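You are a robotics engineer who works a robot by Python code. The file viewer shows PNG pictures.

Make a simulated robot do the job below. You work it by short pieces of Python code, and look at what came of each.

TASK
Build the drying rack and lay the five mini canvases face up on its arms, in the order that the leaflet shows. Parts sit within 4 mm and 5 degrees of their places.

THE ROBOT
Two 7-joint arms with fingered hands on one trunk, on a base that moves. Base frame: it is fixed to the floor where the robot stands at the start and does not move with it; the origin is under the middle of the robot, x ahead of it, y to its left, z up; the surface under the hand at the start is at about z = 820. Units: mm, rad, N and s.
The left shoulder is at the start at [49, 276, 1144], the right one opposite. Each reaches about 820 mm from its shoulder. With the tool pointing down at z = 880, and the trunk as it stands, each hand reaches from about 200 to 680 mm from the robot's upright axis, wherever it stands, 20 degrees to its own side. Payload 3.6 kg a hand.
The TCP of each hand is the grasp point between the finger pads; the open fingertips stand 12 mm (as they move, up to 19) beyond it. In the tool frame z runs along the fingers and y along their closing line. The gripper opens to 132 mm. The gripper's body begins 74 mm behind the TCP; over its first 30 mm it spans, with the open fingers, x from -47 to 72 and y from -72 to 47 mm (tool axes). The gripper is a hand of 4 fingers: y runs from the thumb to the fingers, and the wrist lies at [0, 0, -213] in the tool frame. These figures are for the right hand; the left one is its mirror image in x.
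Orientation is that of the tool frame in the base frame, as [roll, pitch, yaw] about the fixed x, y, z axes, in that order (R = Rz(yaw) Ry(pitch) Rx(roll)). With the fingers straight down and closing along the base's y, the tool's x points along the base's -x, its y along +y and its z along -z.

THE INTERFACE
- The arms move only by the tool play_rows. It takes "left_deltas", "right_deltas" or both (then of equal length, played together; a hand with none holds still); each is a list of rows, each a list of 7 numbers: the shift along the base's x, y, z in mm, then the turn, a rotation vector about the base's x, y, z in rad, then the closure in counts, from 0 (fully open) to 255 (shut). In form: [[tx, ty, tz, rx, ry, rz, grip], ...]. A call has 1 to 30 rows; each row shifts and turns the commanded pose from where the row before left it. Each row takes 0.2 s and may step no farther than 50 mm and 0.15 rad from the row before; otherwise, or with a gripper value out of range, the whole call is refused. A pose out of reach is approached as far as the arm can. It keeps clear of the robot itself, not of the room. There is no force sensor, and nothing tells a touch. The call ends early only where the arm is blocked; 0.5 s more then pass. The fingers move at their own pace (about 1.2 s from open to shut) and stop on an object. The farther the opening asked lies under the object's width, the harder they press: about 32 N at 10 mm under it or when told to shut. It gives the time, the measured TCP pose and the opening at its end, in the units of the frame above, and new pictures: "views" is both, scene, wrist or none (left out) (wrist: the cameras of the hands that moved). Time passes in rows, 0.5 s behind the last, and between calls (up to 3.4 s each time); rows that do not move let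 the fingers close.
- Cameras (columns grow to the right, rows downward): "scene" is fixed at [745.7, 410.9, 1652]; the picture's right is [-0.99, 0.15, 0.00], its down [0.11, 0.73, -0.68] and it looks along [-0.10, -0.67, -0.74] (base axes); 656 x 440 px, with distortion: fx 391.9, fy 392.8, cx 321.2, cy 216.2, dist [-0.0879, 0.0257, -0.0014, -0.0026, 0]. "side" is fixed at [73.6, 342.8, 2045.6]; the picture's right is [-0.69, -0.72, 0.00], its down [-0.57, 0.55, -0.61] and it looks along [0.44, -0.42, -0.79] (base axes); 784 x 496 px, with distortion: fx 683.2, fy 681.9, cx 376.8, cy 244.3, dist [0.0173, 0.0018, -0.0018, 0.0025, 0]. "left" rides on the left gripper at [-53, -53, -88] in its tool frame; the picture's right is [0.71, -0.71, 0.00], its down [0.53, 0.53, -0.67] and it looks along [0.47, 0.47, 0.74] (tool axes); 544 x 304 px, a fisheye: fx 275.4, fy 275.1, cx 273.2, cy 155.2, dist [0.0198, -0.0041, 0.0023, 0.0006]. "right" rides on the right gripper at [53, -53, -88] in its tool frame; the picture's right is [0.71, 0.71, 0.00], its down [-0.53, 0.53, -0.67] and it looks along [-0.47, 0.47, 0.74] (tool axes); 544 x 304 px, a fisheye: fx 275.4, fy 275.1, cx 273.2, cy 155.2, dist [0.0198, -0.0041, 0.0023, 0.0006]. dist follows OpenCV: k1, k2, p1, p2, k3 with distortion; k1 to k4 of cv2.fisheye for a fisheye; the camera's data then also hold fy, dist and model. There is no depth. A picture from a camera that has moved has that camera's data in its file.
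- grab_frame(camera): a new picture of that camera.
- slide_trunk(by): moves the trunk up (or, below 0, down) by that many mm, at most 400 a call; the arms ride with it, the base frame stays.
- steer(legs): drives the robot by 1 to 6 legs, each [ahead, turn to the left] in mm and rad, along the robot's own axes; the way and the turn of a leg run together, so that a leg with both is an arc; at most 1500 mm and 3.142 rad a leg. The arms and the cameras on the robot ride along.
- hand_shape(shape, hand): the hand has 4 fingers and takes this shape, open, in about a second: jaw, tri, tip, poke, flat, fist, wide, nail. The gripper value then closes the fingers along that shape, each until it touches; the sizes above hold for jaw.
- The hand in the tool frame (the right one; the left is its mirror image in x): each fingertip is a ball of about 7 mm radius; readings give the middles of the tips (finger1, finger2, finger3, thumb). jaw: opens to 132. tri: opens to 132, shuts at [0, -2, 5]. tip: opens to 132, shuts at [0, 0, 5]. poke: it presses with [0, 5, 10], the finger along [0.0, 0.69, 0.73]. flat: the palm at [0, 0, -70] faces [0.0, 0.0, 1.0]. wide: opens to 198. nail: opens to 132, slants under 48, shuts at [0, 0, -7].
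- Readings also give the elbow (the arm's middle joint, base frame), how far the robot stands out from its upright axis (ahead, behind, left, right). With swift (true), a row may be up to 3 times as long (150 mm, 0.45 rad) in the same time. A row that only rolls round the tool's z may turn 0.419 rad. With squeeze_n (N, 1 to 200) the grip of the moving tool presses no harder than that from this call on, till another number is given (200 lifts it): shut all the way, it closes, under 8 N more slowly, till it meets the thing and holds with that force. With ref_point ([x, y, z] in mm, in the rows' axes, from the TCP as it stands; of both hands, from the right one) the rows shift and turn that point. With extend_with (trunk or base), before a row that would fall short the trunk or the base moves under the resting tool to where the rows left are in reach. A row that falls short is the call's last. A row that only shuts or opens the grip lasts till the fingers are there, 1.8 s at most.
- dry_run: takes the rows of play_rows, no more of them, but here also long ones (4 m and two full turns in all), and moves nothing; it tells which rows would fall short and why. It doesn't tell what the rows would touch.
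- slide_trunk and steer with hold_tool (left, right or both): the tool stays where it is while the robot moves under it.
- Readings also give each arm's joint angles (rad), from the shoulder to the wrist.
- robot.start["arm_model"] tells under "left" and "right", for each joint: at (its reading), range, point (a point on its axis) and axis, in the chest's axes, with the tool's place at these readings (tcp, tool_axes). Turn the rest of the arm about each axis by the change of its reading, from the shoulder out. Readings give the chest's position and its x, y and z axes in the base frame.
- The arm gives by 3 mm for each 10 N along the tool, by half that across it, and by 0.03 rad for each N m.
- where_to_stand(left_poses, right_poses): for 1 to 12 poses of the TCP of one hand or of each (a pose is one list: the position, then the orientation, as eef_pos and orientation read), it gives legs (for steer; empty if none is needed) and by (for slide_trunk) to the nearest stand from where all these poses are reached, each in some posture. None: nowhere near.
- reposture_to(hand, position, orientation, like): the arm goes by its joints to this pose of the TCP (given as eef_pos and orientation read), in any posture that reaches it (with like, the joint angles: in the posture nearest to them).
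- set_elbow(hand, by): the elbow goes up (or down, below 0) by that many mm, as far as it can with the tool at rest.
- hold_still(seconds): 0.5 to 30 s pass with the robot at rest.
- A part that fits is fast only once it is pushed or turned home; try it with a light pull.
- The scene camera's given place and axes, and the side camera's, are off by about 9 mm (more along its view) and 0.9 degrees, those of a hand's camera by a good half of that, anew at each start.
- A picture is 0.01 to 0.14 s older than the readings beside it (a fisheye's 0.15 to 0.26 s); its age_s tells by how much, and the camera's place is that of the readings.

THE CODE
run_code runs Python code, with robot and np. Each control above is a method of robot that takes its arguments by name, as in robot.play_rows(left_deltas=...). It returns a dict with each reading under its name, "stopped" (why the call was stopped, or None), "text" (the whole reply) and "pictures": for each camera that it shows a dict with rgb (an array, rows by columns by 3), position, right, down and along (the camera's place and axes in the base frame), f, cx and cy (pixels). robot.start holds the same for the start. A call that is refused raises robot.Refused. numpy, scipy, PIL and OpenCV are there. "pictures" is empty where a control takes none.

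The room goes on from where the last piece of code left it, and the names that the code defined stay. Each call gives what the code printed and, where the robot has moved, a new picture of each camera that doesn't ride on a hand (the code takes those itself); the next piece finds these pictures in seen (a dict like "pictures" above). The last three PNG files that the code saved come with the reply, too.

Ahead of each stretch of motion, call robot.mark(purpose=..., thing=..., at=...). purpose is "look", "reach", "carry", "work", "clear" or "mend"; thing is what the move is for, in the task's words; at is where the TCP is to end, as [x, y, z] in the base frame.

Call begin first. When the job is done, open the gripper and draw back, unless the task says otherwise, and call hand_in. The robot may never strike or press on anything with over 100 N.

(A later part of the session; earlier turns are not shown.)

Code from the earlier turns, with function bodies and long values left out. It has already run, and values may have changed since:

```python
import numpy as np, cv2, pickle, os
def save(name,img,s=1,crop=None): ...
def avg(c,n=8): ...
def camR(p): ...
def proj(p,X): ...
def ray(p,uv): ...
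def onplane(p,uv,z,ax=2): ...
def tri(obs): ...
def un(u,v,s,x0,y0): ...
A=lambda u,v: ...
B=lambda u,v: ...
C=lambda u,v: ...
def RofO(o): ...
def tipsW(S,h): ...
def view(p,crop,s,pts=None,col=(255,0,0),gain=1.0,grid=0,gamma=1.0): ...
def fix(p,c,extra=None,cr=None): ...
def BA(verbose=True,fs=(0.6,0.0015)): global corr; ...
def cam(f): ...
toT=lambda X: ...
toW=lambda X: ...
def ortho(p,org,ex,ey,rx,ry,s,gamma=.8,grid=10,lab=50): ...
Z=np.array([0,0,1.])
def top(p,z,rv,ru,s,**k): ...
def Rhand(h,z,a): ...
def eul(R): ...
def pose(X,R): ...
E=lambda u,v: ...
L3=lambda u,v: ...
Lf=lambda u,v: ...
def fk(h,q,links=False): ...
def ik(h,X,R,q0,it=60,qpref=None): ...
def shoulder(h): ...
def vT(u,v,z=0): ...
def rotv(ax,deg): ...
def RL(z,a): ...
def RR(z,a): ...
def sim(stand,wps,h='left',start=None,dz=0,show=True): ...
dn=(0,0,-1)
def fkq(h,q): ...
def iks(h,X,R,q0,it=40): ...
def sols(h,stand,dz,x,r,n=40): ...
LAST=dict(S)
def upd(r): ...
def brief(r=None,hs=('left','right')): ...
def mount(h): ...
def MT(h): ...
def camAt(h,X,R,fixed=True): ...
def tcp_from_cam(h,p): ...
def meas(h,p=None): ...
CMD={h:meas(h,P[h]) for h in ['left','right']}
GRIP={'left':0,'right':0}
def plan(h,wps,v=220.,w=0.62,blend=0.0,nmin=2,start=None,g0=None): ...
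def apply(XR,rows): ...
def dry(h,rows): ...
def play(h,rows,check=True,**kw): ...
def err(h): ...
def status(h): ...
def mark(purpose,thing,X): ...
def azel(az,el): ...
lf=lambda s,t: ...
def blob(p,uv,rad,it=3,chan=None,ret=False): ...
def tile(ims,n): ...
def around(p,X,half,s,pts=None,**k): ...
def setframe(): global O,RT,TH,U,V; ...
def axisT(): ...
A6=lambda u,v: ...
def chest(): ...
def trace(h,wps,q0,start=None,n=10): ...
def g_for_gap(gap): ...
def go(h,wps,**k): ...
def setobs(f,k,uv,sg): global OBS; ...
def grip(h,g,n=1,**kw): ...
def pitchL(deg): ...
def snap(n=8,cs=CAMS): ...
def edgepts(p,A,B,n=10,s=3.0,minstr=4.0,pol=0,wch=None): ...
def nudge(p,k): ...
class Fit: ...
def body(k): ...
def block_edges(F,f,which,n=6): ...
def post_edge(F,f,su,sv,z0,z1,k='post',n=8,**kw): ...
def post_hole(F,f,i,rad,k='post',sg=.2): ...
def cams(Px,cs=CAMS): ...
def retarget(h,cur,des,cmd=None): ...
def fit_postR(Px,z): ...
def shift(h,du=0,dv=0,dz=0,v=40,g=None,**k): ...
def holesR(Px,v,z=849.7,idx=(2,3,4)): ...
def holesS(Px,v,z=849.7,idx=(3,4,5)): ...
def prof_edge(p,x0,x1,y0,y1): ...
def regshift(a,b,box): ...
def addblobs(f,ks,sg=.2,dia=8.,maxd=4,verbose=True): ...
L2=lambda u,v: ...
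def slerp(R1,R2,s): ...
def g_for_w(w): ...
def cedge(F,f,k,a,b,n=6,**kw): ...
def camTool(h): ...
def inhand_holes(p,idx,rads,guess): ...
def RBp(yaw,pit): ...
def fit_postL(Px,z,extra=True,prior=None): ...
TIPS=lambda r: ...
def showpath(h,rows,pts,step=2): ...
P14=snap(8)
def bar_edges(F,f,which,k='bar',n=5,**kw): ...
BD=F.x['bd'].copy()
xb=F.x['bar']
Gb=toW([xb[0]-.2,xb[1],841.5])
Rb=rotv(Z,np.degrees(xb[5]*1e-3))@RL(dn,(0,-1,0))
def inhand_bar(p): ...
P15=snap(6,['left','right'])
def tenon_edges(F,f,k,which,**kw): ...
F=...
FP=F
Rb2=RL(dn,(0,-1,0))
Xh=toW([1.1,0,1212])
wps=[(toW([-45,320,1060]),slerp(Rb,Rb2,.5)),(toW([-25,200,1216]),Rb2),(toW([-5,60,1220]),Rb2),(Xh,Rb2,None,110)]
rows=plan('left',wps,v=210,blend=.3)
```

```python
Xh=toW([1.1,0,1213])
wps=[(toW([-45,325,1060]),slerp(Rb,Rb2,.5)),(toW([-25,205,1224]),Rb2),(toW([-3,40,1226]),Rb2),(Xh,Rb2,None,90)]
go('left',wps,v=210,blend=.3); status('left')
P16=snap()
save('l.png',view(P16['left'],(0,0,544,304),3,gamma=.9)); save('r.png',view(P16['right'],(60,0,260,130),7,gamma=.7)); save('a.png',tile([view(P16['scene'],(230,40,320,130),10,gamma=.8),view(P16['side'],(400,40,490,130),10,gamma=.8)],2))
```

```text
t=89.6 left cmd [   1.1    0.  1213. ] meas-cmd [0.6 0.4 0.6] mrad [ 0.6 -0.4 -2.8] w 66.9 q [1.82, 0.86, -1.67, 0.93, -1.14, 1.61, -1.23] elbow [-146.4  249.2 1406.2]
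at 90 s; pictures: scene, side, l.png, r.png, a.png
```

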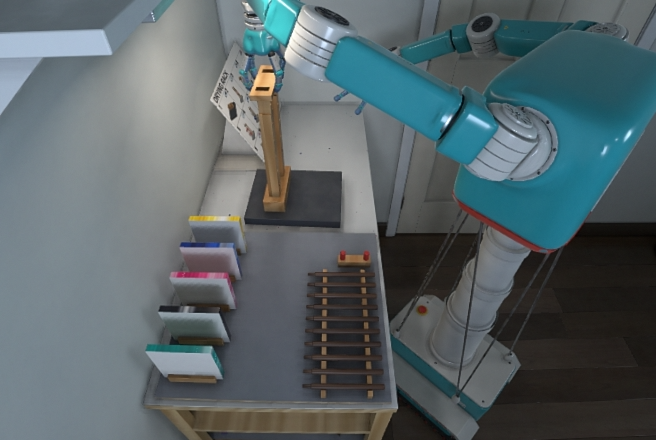

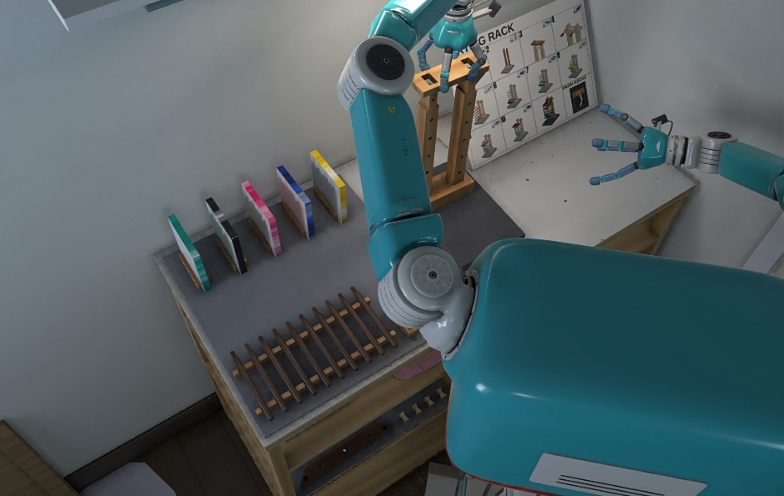

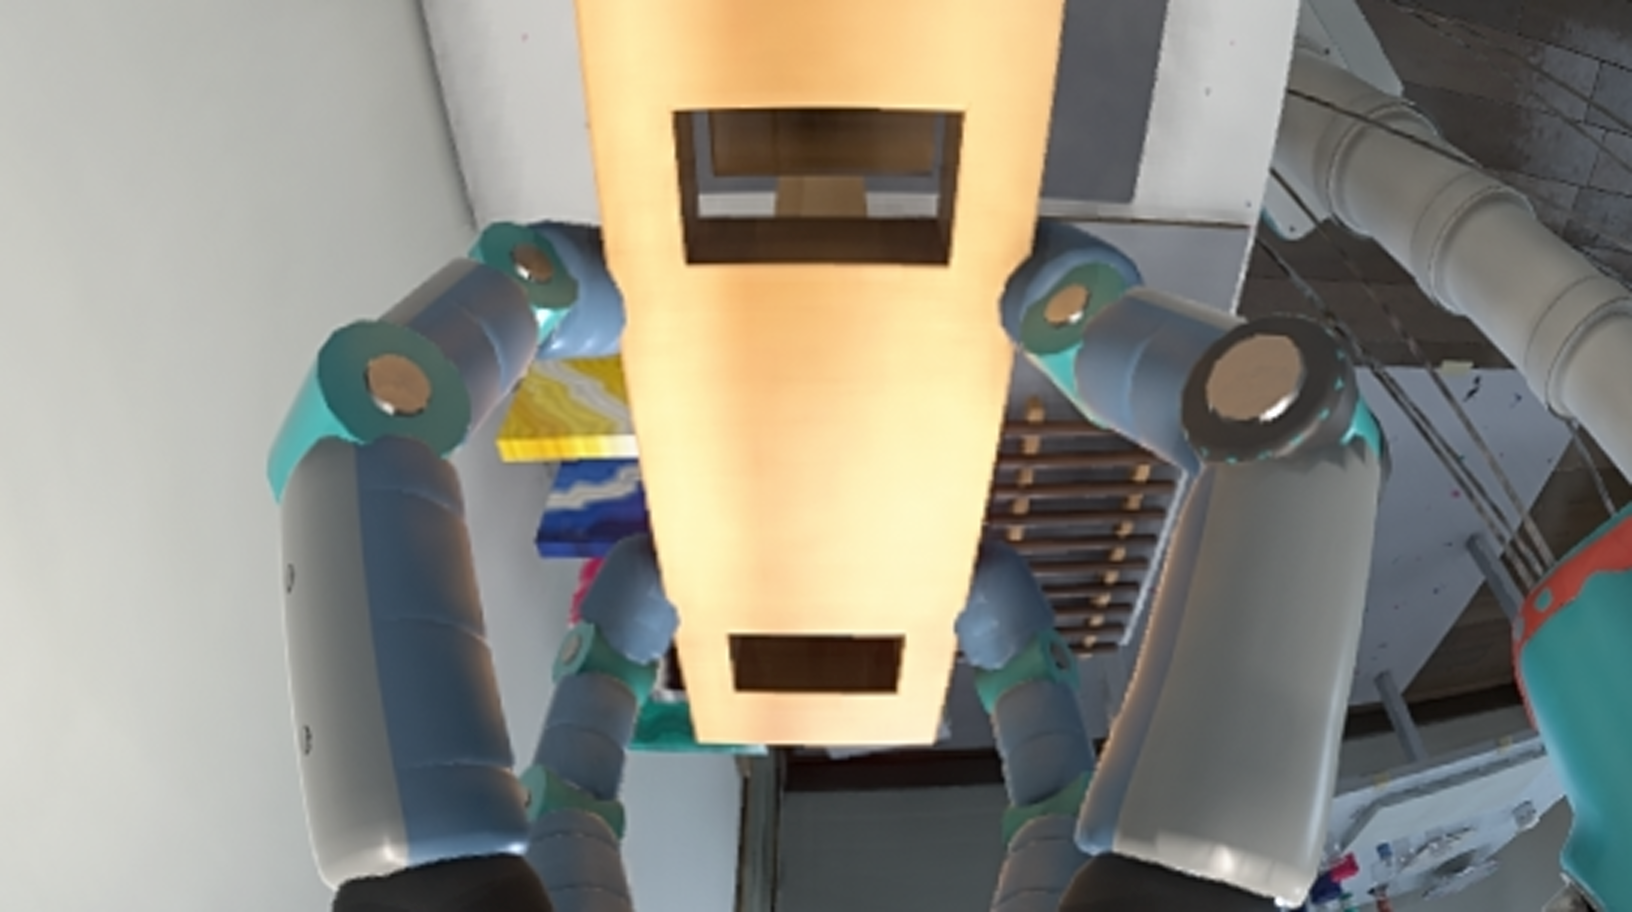

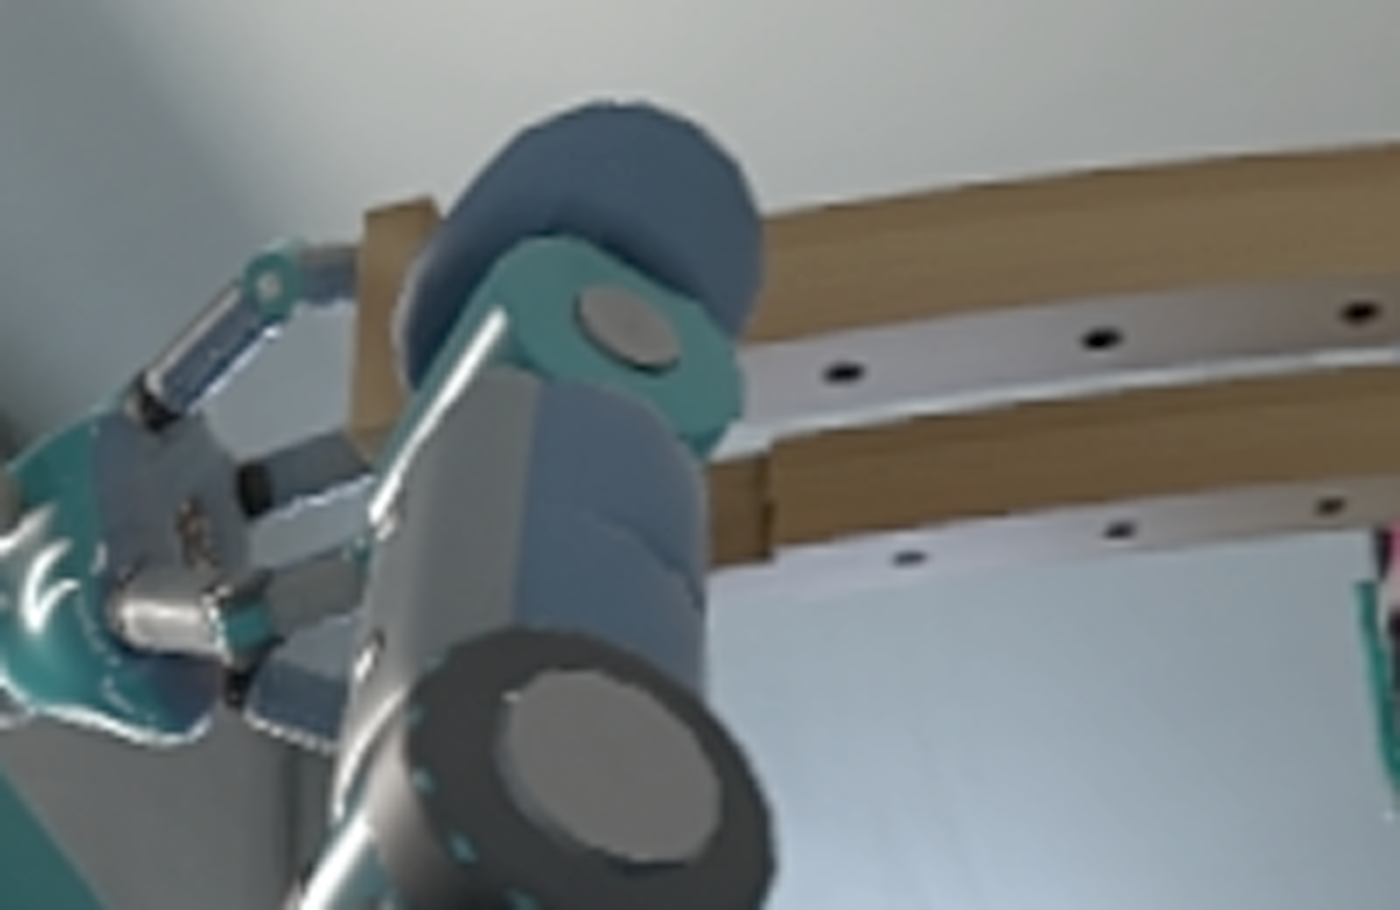

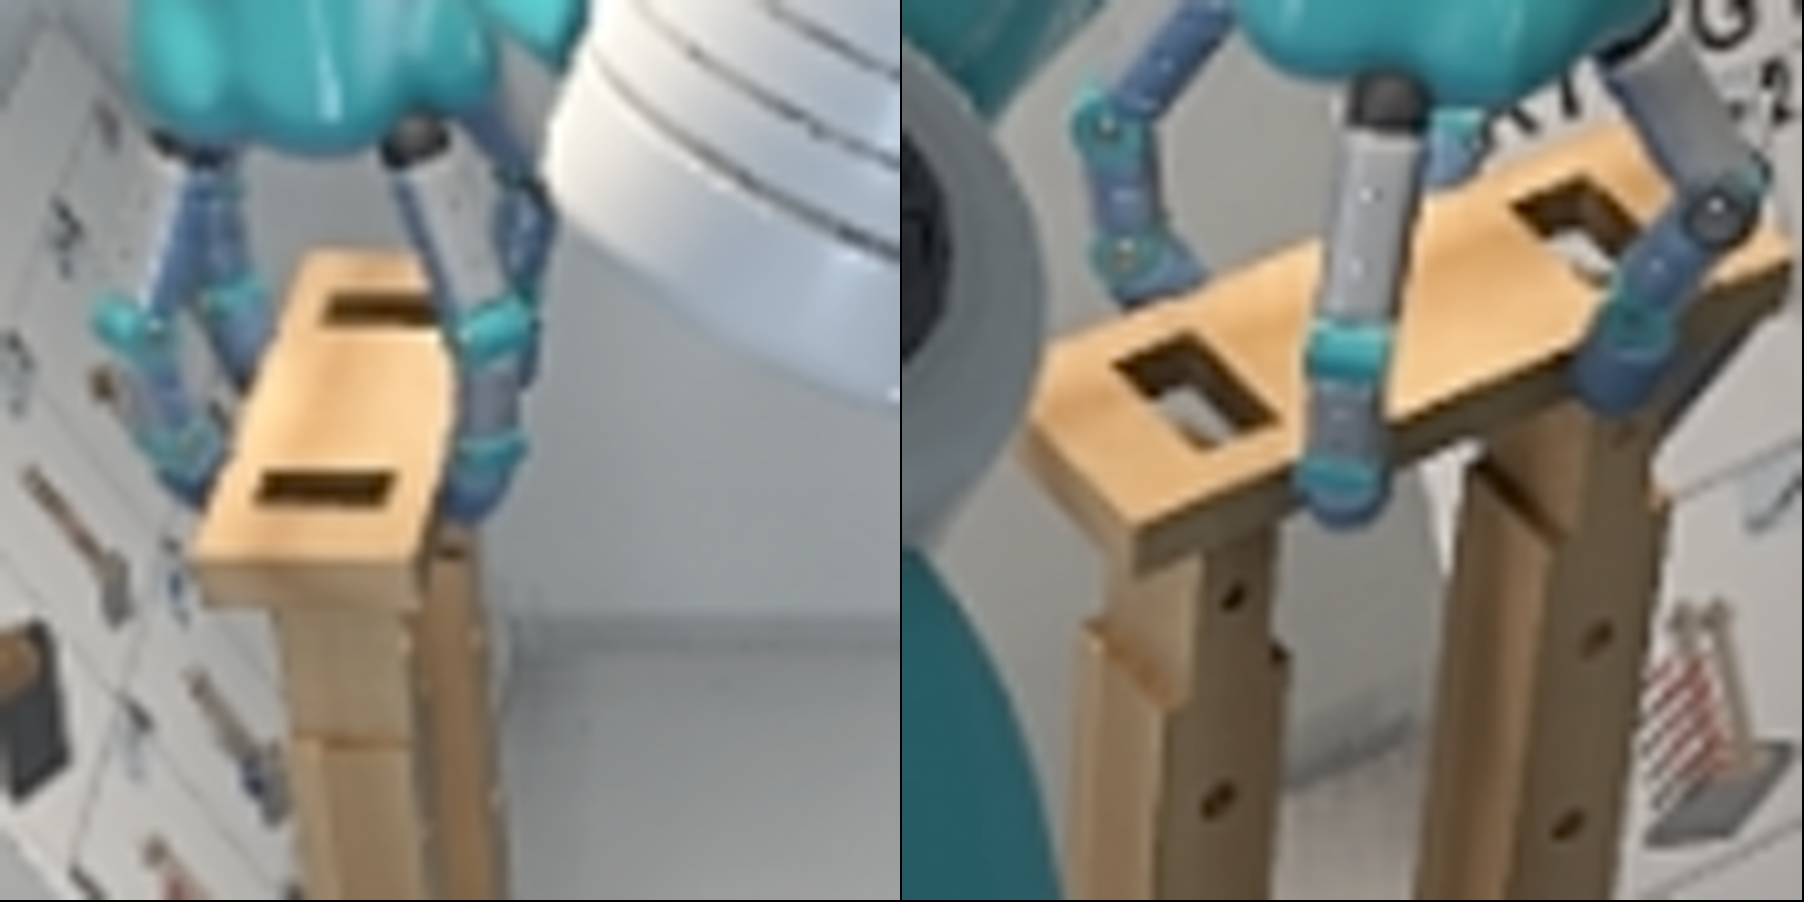

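```python
def fixedcams(Px):
    return {'scene':nudge(fix(Px['scene'],'scene'),FP.x['cam_scene']),'side':nudge(fix(Px['side'],'side'),FP.x['cam_side'])}
def fit_bar(Px,z,through=True):
    cs=cams(Px,['left','right']); cs.update(fixedcams(Px))
    F=Fit(cs,{'bar':([0.1,0,z,0,0,0],[3,3,3,20,20,20]),'bd':(BD,[.05,.1,.15,.05,.05]),'L':(FP.x['L'],[.1,.1,.1,.6,.6,3]),'R':(FP.x['R'],[.1,.1,.1,.6,.6,3]),'pw':([14.93],[.03]),'tn':(FP.x['tn'],[.15,.3,.5]),'blk':([30.05,79.9,16.05],[.1,.15,.1])},campri={'scene':(.15,.15),'side':(.15,.15)})
    bar_edges(F,'left','fM bM l Lf Lb Ll Lr Rf Rb Rl Rr Rl_')
    if through:
        B_=body('R'); t=lambda x:x['tn']
        F.edge('left',lambda x:(B_(x,(-12,t(x)[0],t(x)[2])),B_(x,(12,t(x)[0],t(x)[2]))),n=6,minstr=1.5)
        for s in(-1,1): F.edge('left',lambda x,s=s:(B_(x,(s*14.93,-2,t(x)[2])),B_(x,(s*14.93,7,t(x)[2]))),n=4,minstr=1.5,smax=3)
    bar_edges(F,'scene','l Ll Lr Lb Lf Rl Rr bM l_'); bar_edges(F,'side','l Ll Lr Lb Lf Rb fM fL bL')
    block_edges(F,'right','front right')
    for k in 'LR':
        for i in range(5): post_hole(F,'right',i,5 if k=='R' else 4,k=k)
    bar_edges(F,'right','r')
    F.solve(show=['bar','cam_left','tn']); return F
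F=fit_bar(P16,1216); F.report()
save('a.png',F.draw('left',(190,0,360,260),5)); save('b.png',tile([F.draw('scene',(240,55,290,110),14),F.draw('side',(405,45,495,105),12)],2))
```

```text
bar [0.54, 1.98, 1214.32, 1.28, 3.69, -5.16] sd [0.17, 0.23, 0.21, 1.95, 4.81, 2.03]
  cam_left [-0.28, -0.65, 1.96, -2.54, 0.1, -1.05] sd [0.31, 0.34, 0.21, 1.86, 2.22, 2.07]
  tn [8.99, 304.69, 343.71] sd [0.14, 0.3, 0.37]
left0:5/-0.15 left1:5/0.11 left2:5/0.03 left3:5/0.03 left4:5/0.04 left5:5/0.18 left6:5/0.00 left7:5/0.06 left8:5/-0.05 left9:5/0.06 left10:5/0.04 left11:5/-0.27 left12:6/0.03 left13:4/-0.24 left14:4/0.22 scene15:5/-0.20 scene16:5/0.31 scene17:5/-0.08 scene18:5/0.01 scene19:5/0.03 scene20:5/0.03 scene21:5/0.01 scene22:5/0.09 scene23:5/0.08 side24:4/0.02 side25:5/0.25 side26:5/0.03 side27:5/-0.07 side28:5/0.04 side29:5/0.01 side30:5/-0.06 side31:5/-0.10 side32:3/-0.05 right33:6/-0.05 right34:6/0.02 right35:5/0.19
[('right', [-0.12, 0.02]), ('right', [-0.06, 0.1]), ('right', [0.12, 0.01]), ('right', [0.11, -0.09]), ('right', [0.2, -0.01]), ('right', [0.12, 0.02]), ('right', [-0.17, 0.05]), ('right', [-0.02, 0.06]), ('right', [0.1, -0.08]), ('right', [0.04, 0.02])]
at 90 s; pictures: a.png
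```

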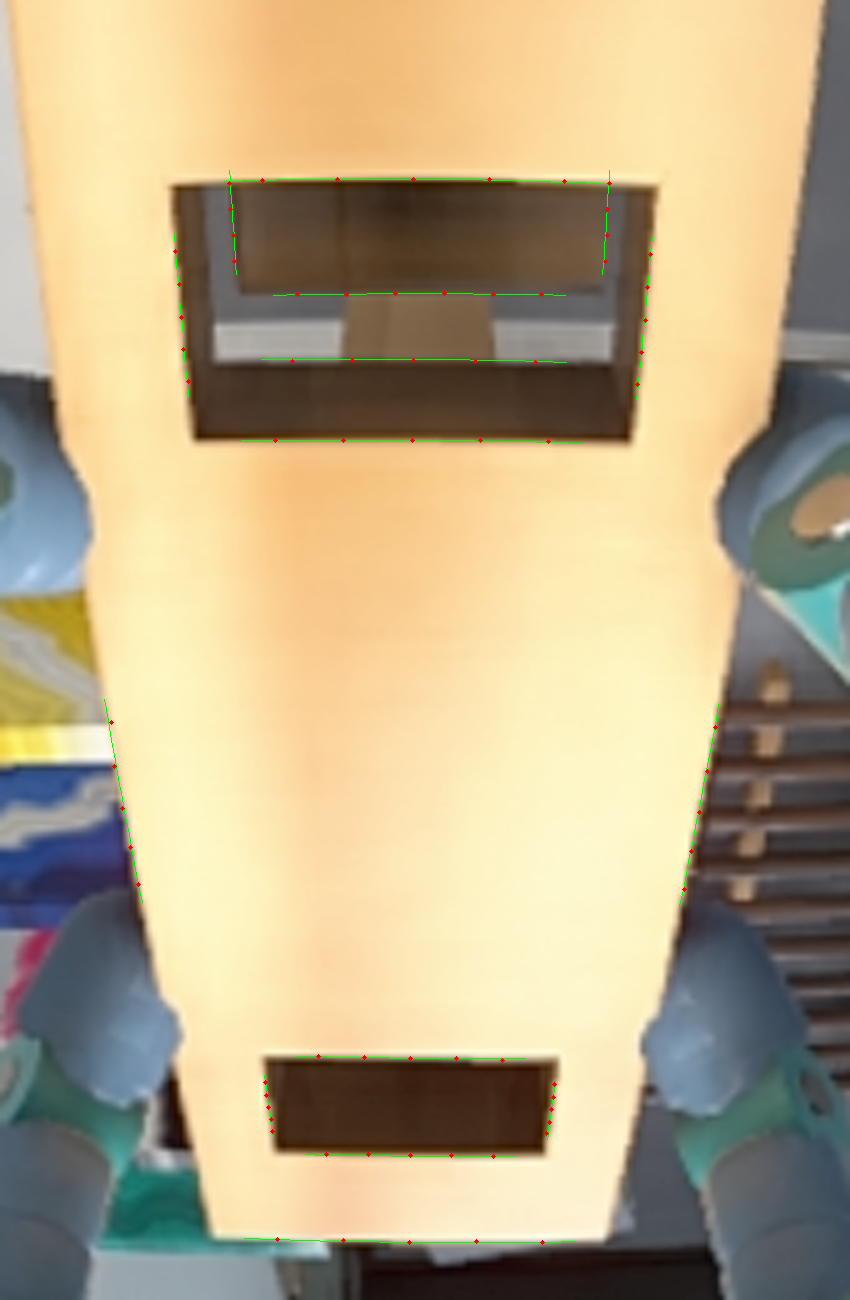

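```python
cur=F.x['bar'].copy(); cur[3:5]=0
X,R=retarget('left',cur,[0.05,0,1209.3,0,0,0]); go('left',[(X,R)],v=20); status('left')
P17=snap(); F=fit_bar(P17,1209.3)
save('a.png',F.draw('left',(210,20,340,100),8))
```

```text
t=90.7 left cmd [   0.6   -2.  1208. ] meas-cmd [0.1 0.9 0.1] mrad [1.4 0.3 1.7] w 66.9 q [1.82, 0.85, -1.67, 0.93, -1.14, 1.6, -1.21] elbow [-144.4  250.  1401.9]
  bar [-0.2, -1.3, 1208.46, 0.94, 5.54, 4.48] sd [0.17, 0.23, 0.21, 1.98, 4.77, 2.05]
  cam_left [0.32, -0.99, 1.62, -2.05, 0.05, 0.2] sd [0.31, 0.33, 0.22, 1.89, 2.21, 2.1]
  tn [9.04, 304.69, 343.73] sd [0.14, 0.3, 0.38]
at 91 s; pictures: scene, side, a.png
```

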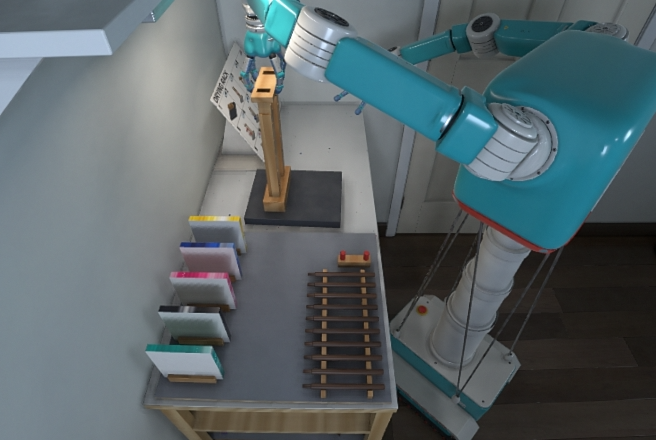

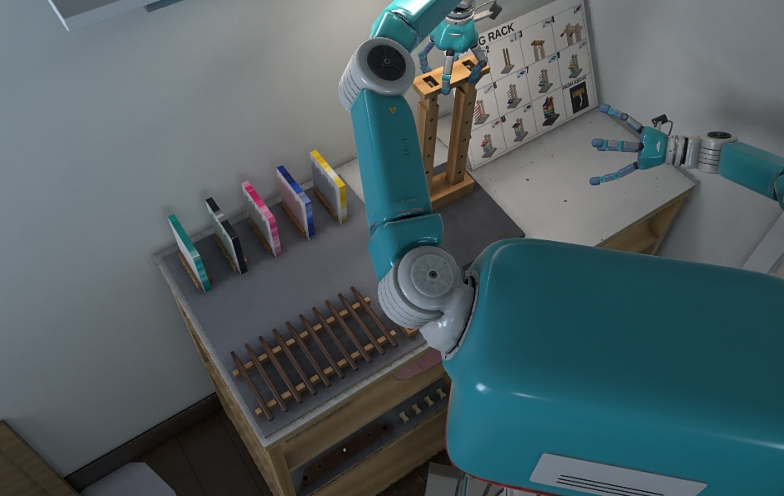

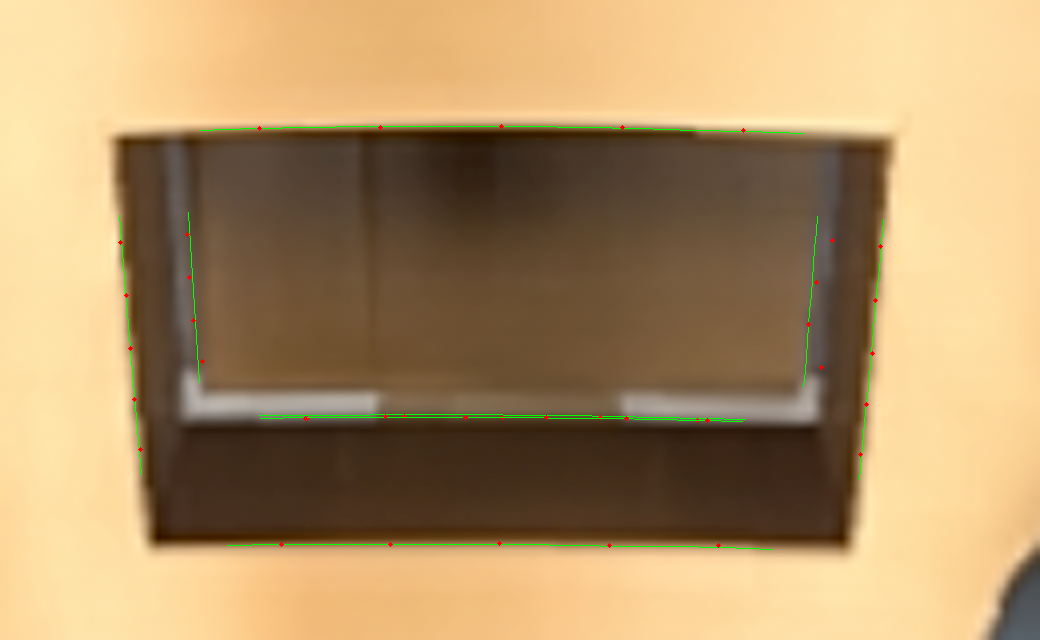

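```python
X,R=CMD['left']; mark('work','the top bar',X-Z*42)
shift('left',0,-.2,-10,v=20); status('left')
P17=snap(6); F=fit_bar(P17,1199.3,False); Fi=inhand_bar(P17['left'])
save('a.png',view(P17['left'],(190,0,360,260),4))
```

```text
t=92.2 left cmd [   0.6   -2.2 1198. ] meas-cmd [ 0.3  0.3 -0.6] mrad [0.8 0.5 1.4] w 66.9 q [1.8, 0.86, -1.68, 0.96, -1.15, 1.57, -1.2] elbow [-142.8  250.6 1399.1]
  bar [-0.87, -0.81, 1199.15, -10.67, 2.92, 1.61] sd [0.33, 0.45, 0.37, 2.38, 5.35, 2.27]
  cam_left [0.7, -0.68, 0.83, 0.61, -1.17, 1.54] sd [0.43, 0.56, 0.27, 2.1, 2.24, 2.32]
  tn [9.1, 304.69, 343.26] sd [0.15, 0.3, 0.5]
  bar [-0.68, -0.06, 2.62, -2.06, 3.35, -2.89] sd [0.04, 0.1, 0.16, 1.89, 6.23, 0.82]
at 92 s; pictures: scene, side, a.png
```

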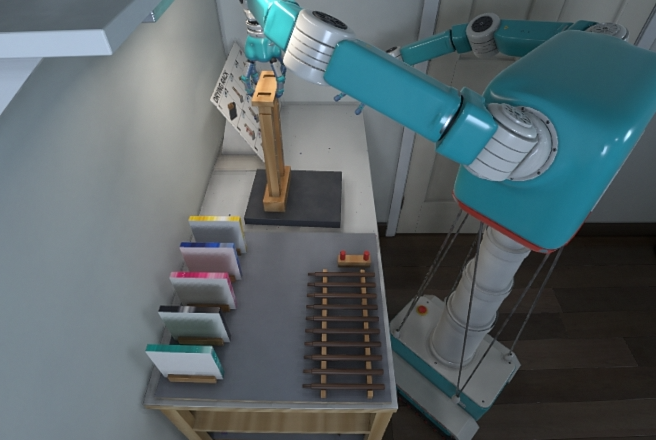

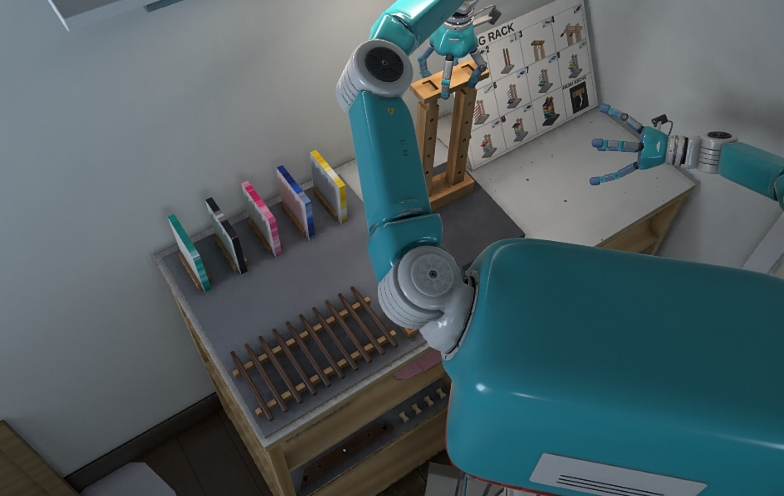

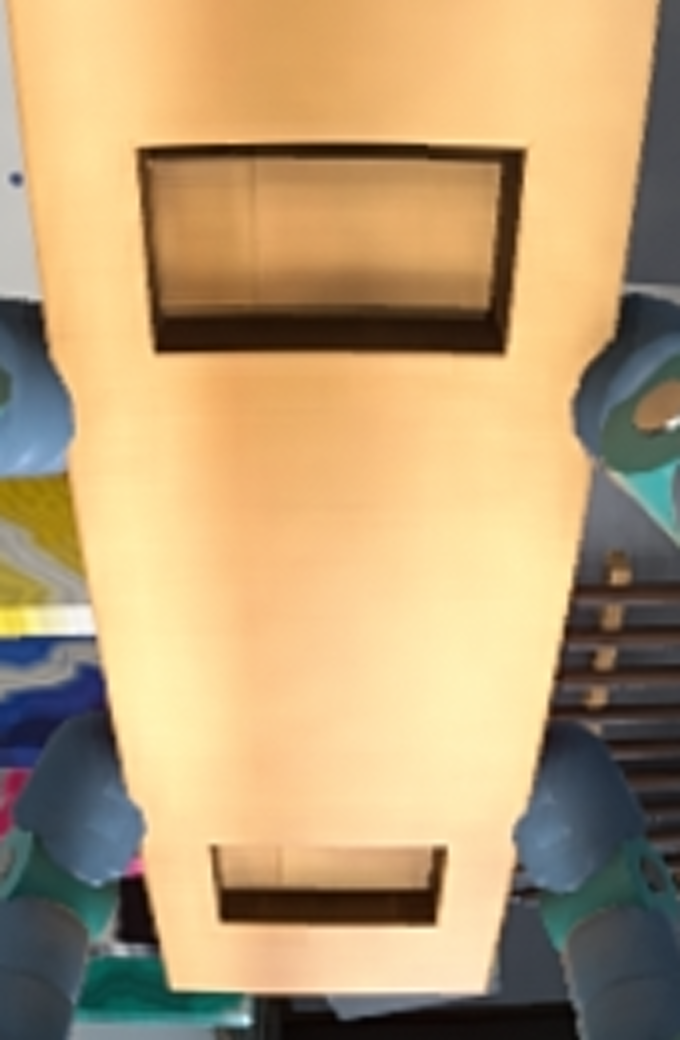

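```python
X,R=CMD['left']
go('left',[(X+vT(.4,0,-28),R,None,40),(X+vT(.4,0,-35),R,None,15)]); status('left')
P18=snap(6); Fi=inhand_bar(P18['left'])
cs=fixedcams(P18); F=Fit(cs,{'bar':([0.1,0,1168.5,0,0,0],[1,1,3,20,20,10]),'bd':(BD,[.05,.1,.15,.05,.05])},campri={'scene':(.15,.15),'side':(.15,.15)})
bar_edges(F,'scene','l l_ bM'); bar_edges(F,'side','l fL fM l_'); F.solve(show=['bar'])
save('a.png',tile([F.draw('scene',(240,60,295,120),14),F.draw('side',(405,55,495,125),12)],2))
```

```text
t=94.3 left cmd [   1.    -2.2 1163. ] meas-cmd [-0.3 -0.3  2.7] mrad [-2.1 -1.1  1.7] w 66.9 q [1.75, 0.86, -1.68, 1.0, -1.17, 1.51, -1.18] elbow [-137.5  253.4 1385.1]
  bar [-0.8, 0.46, 3.16, 40.73, -9.13, -10.66] sd [0.09, 0.13, 0.24, 3.07, 10.06, 2.94]
  bar [-0.39, -1.64, 1168.16, -1.13, -15.93, 7.06] sd [0.55, 0.58, 0.83, 10.26, 13.11, 7.35]
at 94 s; pictures: scene, side
```

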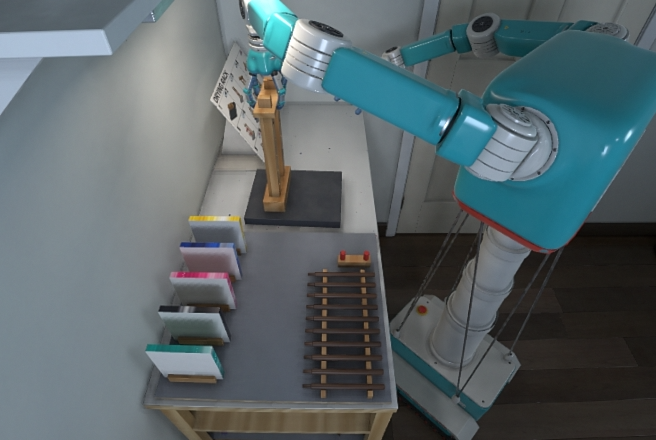

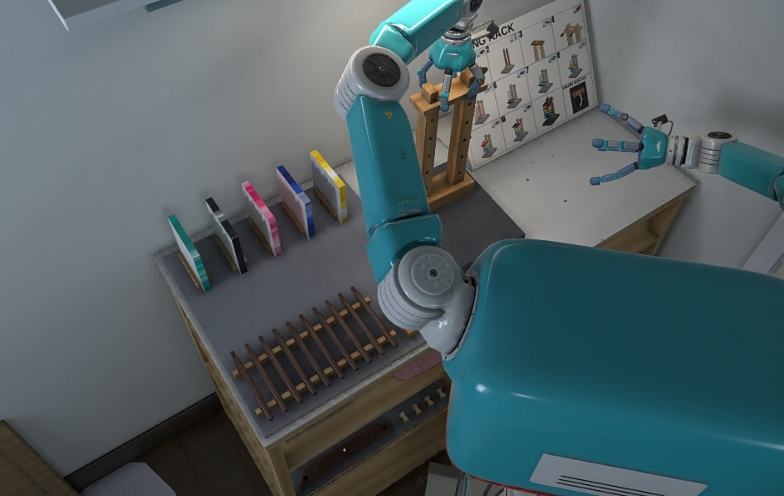

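```python
import inspect
status('left'); status('right')
print(CMD['left'],GRIP)
```

```text
[('cam', '(s, f, x=None)'), ('draw', '(s, f, crop, sc, gamma=0.8)'), ('edge', '(s, f, fn, n=8, sg=0.35, **k)'), ('measure', '(s, srch)'), ('point', '(s, f, fn, uv=None, rad=None, sg=0.2)'), ('report', '(s)'), ('res', '(s, v, det=False)'), ('sil', '(c, A, B, r)'), ('solve', '(s, searches=(4, 2.5, 1.5), show=None)')] (s, cams, pri, campri=None)
t=94.3 left cmd [   1.    -2.2 1163. ] meas-cmd [-0.3 -0.3  2.7] mrad [-2.1 -1.1  1.7] w 66.9 q [1.75, 0.86, -1.68, 1.0, -1.17, 1.51, -1.18] elbow [-137.5  253.4 1385.1]
t=94.3 right cmd [-189.9 -255.3 1050. ] meas-cmd [-2.2 -1.3  2.3] mrad [4.7 0.1 2.2] w 131.8 q [1.36, 0.43, -1.84, 0.68, -2.67, -0.97, 1.9] elbow [-589.3 -290.4 1224.4]
(array([ 738.7, -470.3, 1163. ]), array([[-0.5,  0.8,  0. ],
       [ 0.8,  0.5, -0. ],
       [ 0. ,  0. , -1. ]])) {'left': 255.0, 'right': 0.0}
at 94 s; pictures: none, as the robot has not moved
```

```python
P30=snap(8)
save('a',P30['scene']['rgb'],2); save('b',P30['side']['rgb'],2); save('c',tile([P30['left']['rgb'],P30['right']['rgb']],1),2)
print(P30['left'].keys())
```

```text
Traceback (most recent call last):
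  File "code76", line 2, in <module>
    save('a',P30['scene']['rgb'],2); save('b',P30['side']['rgb'],2); save('c',tile([P30['left']['rgb'],P30['right']['rgb']],1),2)
    ~~~~^^^^^^^^^^^^^^^^^^^^^^^^^^^
  File "code1", line 17, in save
    Image.fromarray(np.asarray(img).astype(np.uint8)).save(name)
    ~~~~~~~~~~~~~~~~~~~~~~~~~~~~~~~~~~~~~~~~~~~~~~~~~~~~~~^^^^^^
ValueError: unknown file extension:
at 94 s; pictures: none, as the robot has not moved
```

```python
save('a.png',P30['scene']['rgb'],2); save('b.png',P30['side']['rgb'],2); save('c.png',tile([P30['left']['rgb'],P30['right']['rgb']],1),2)
```

```text
at 94 s; pictures: a.png, b.png, c.png
```

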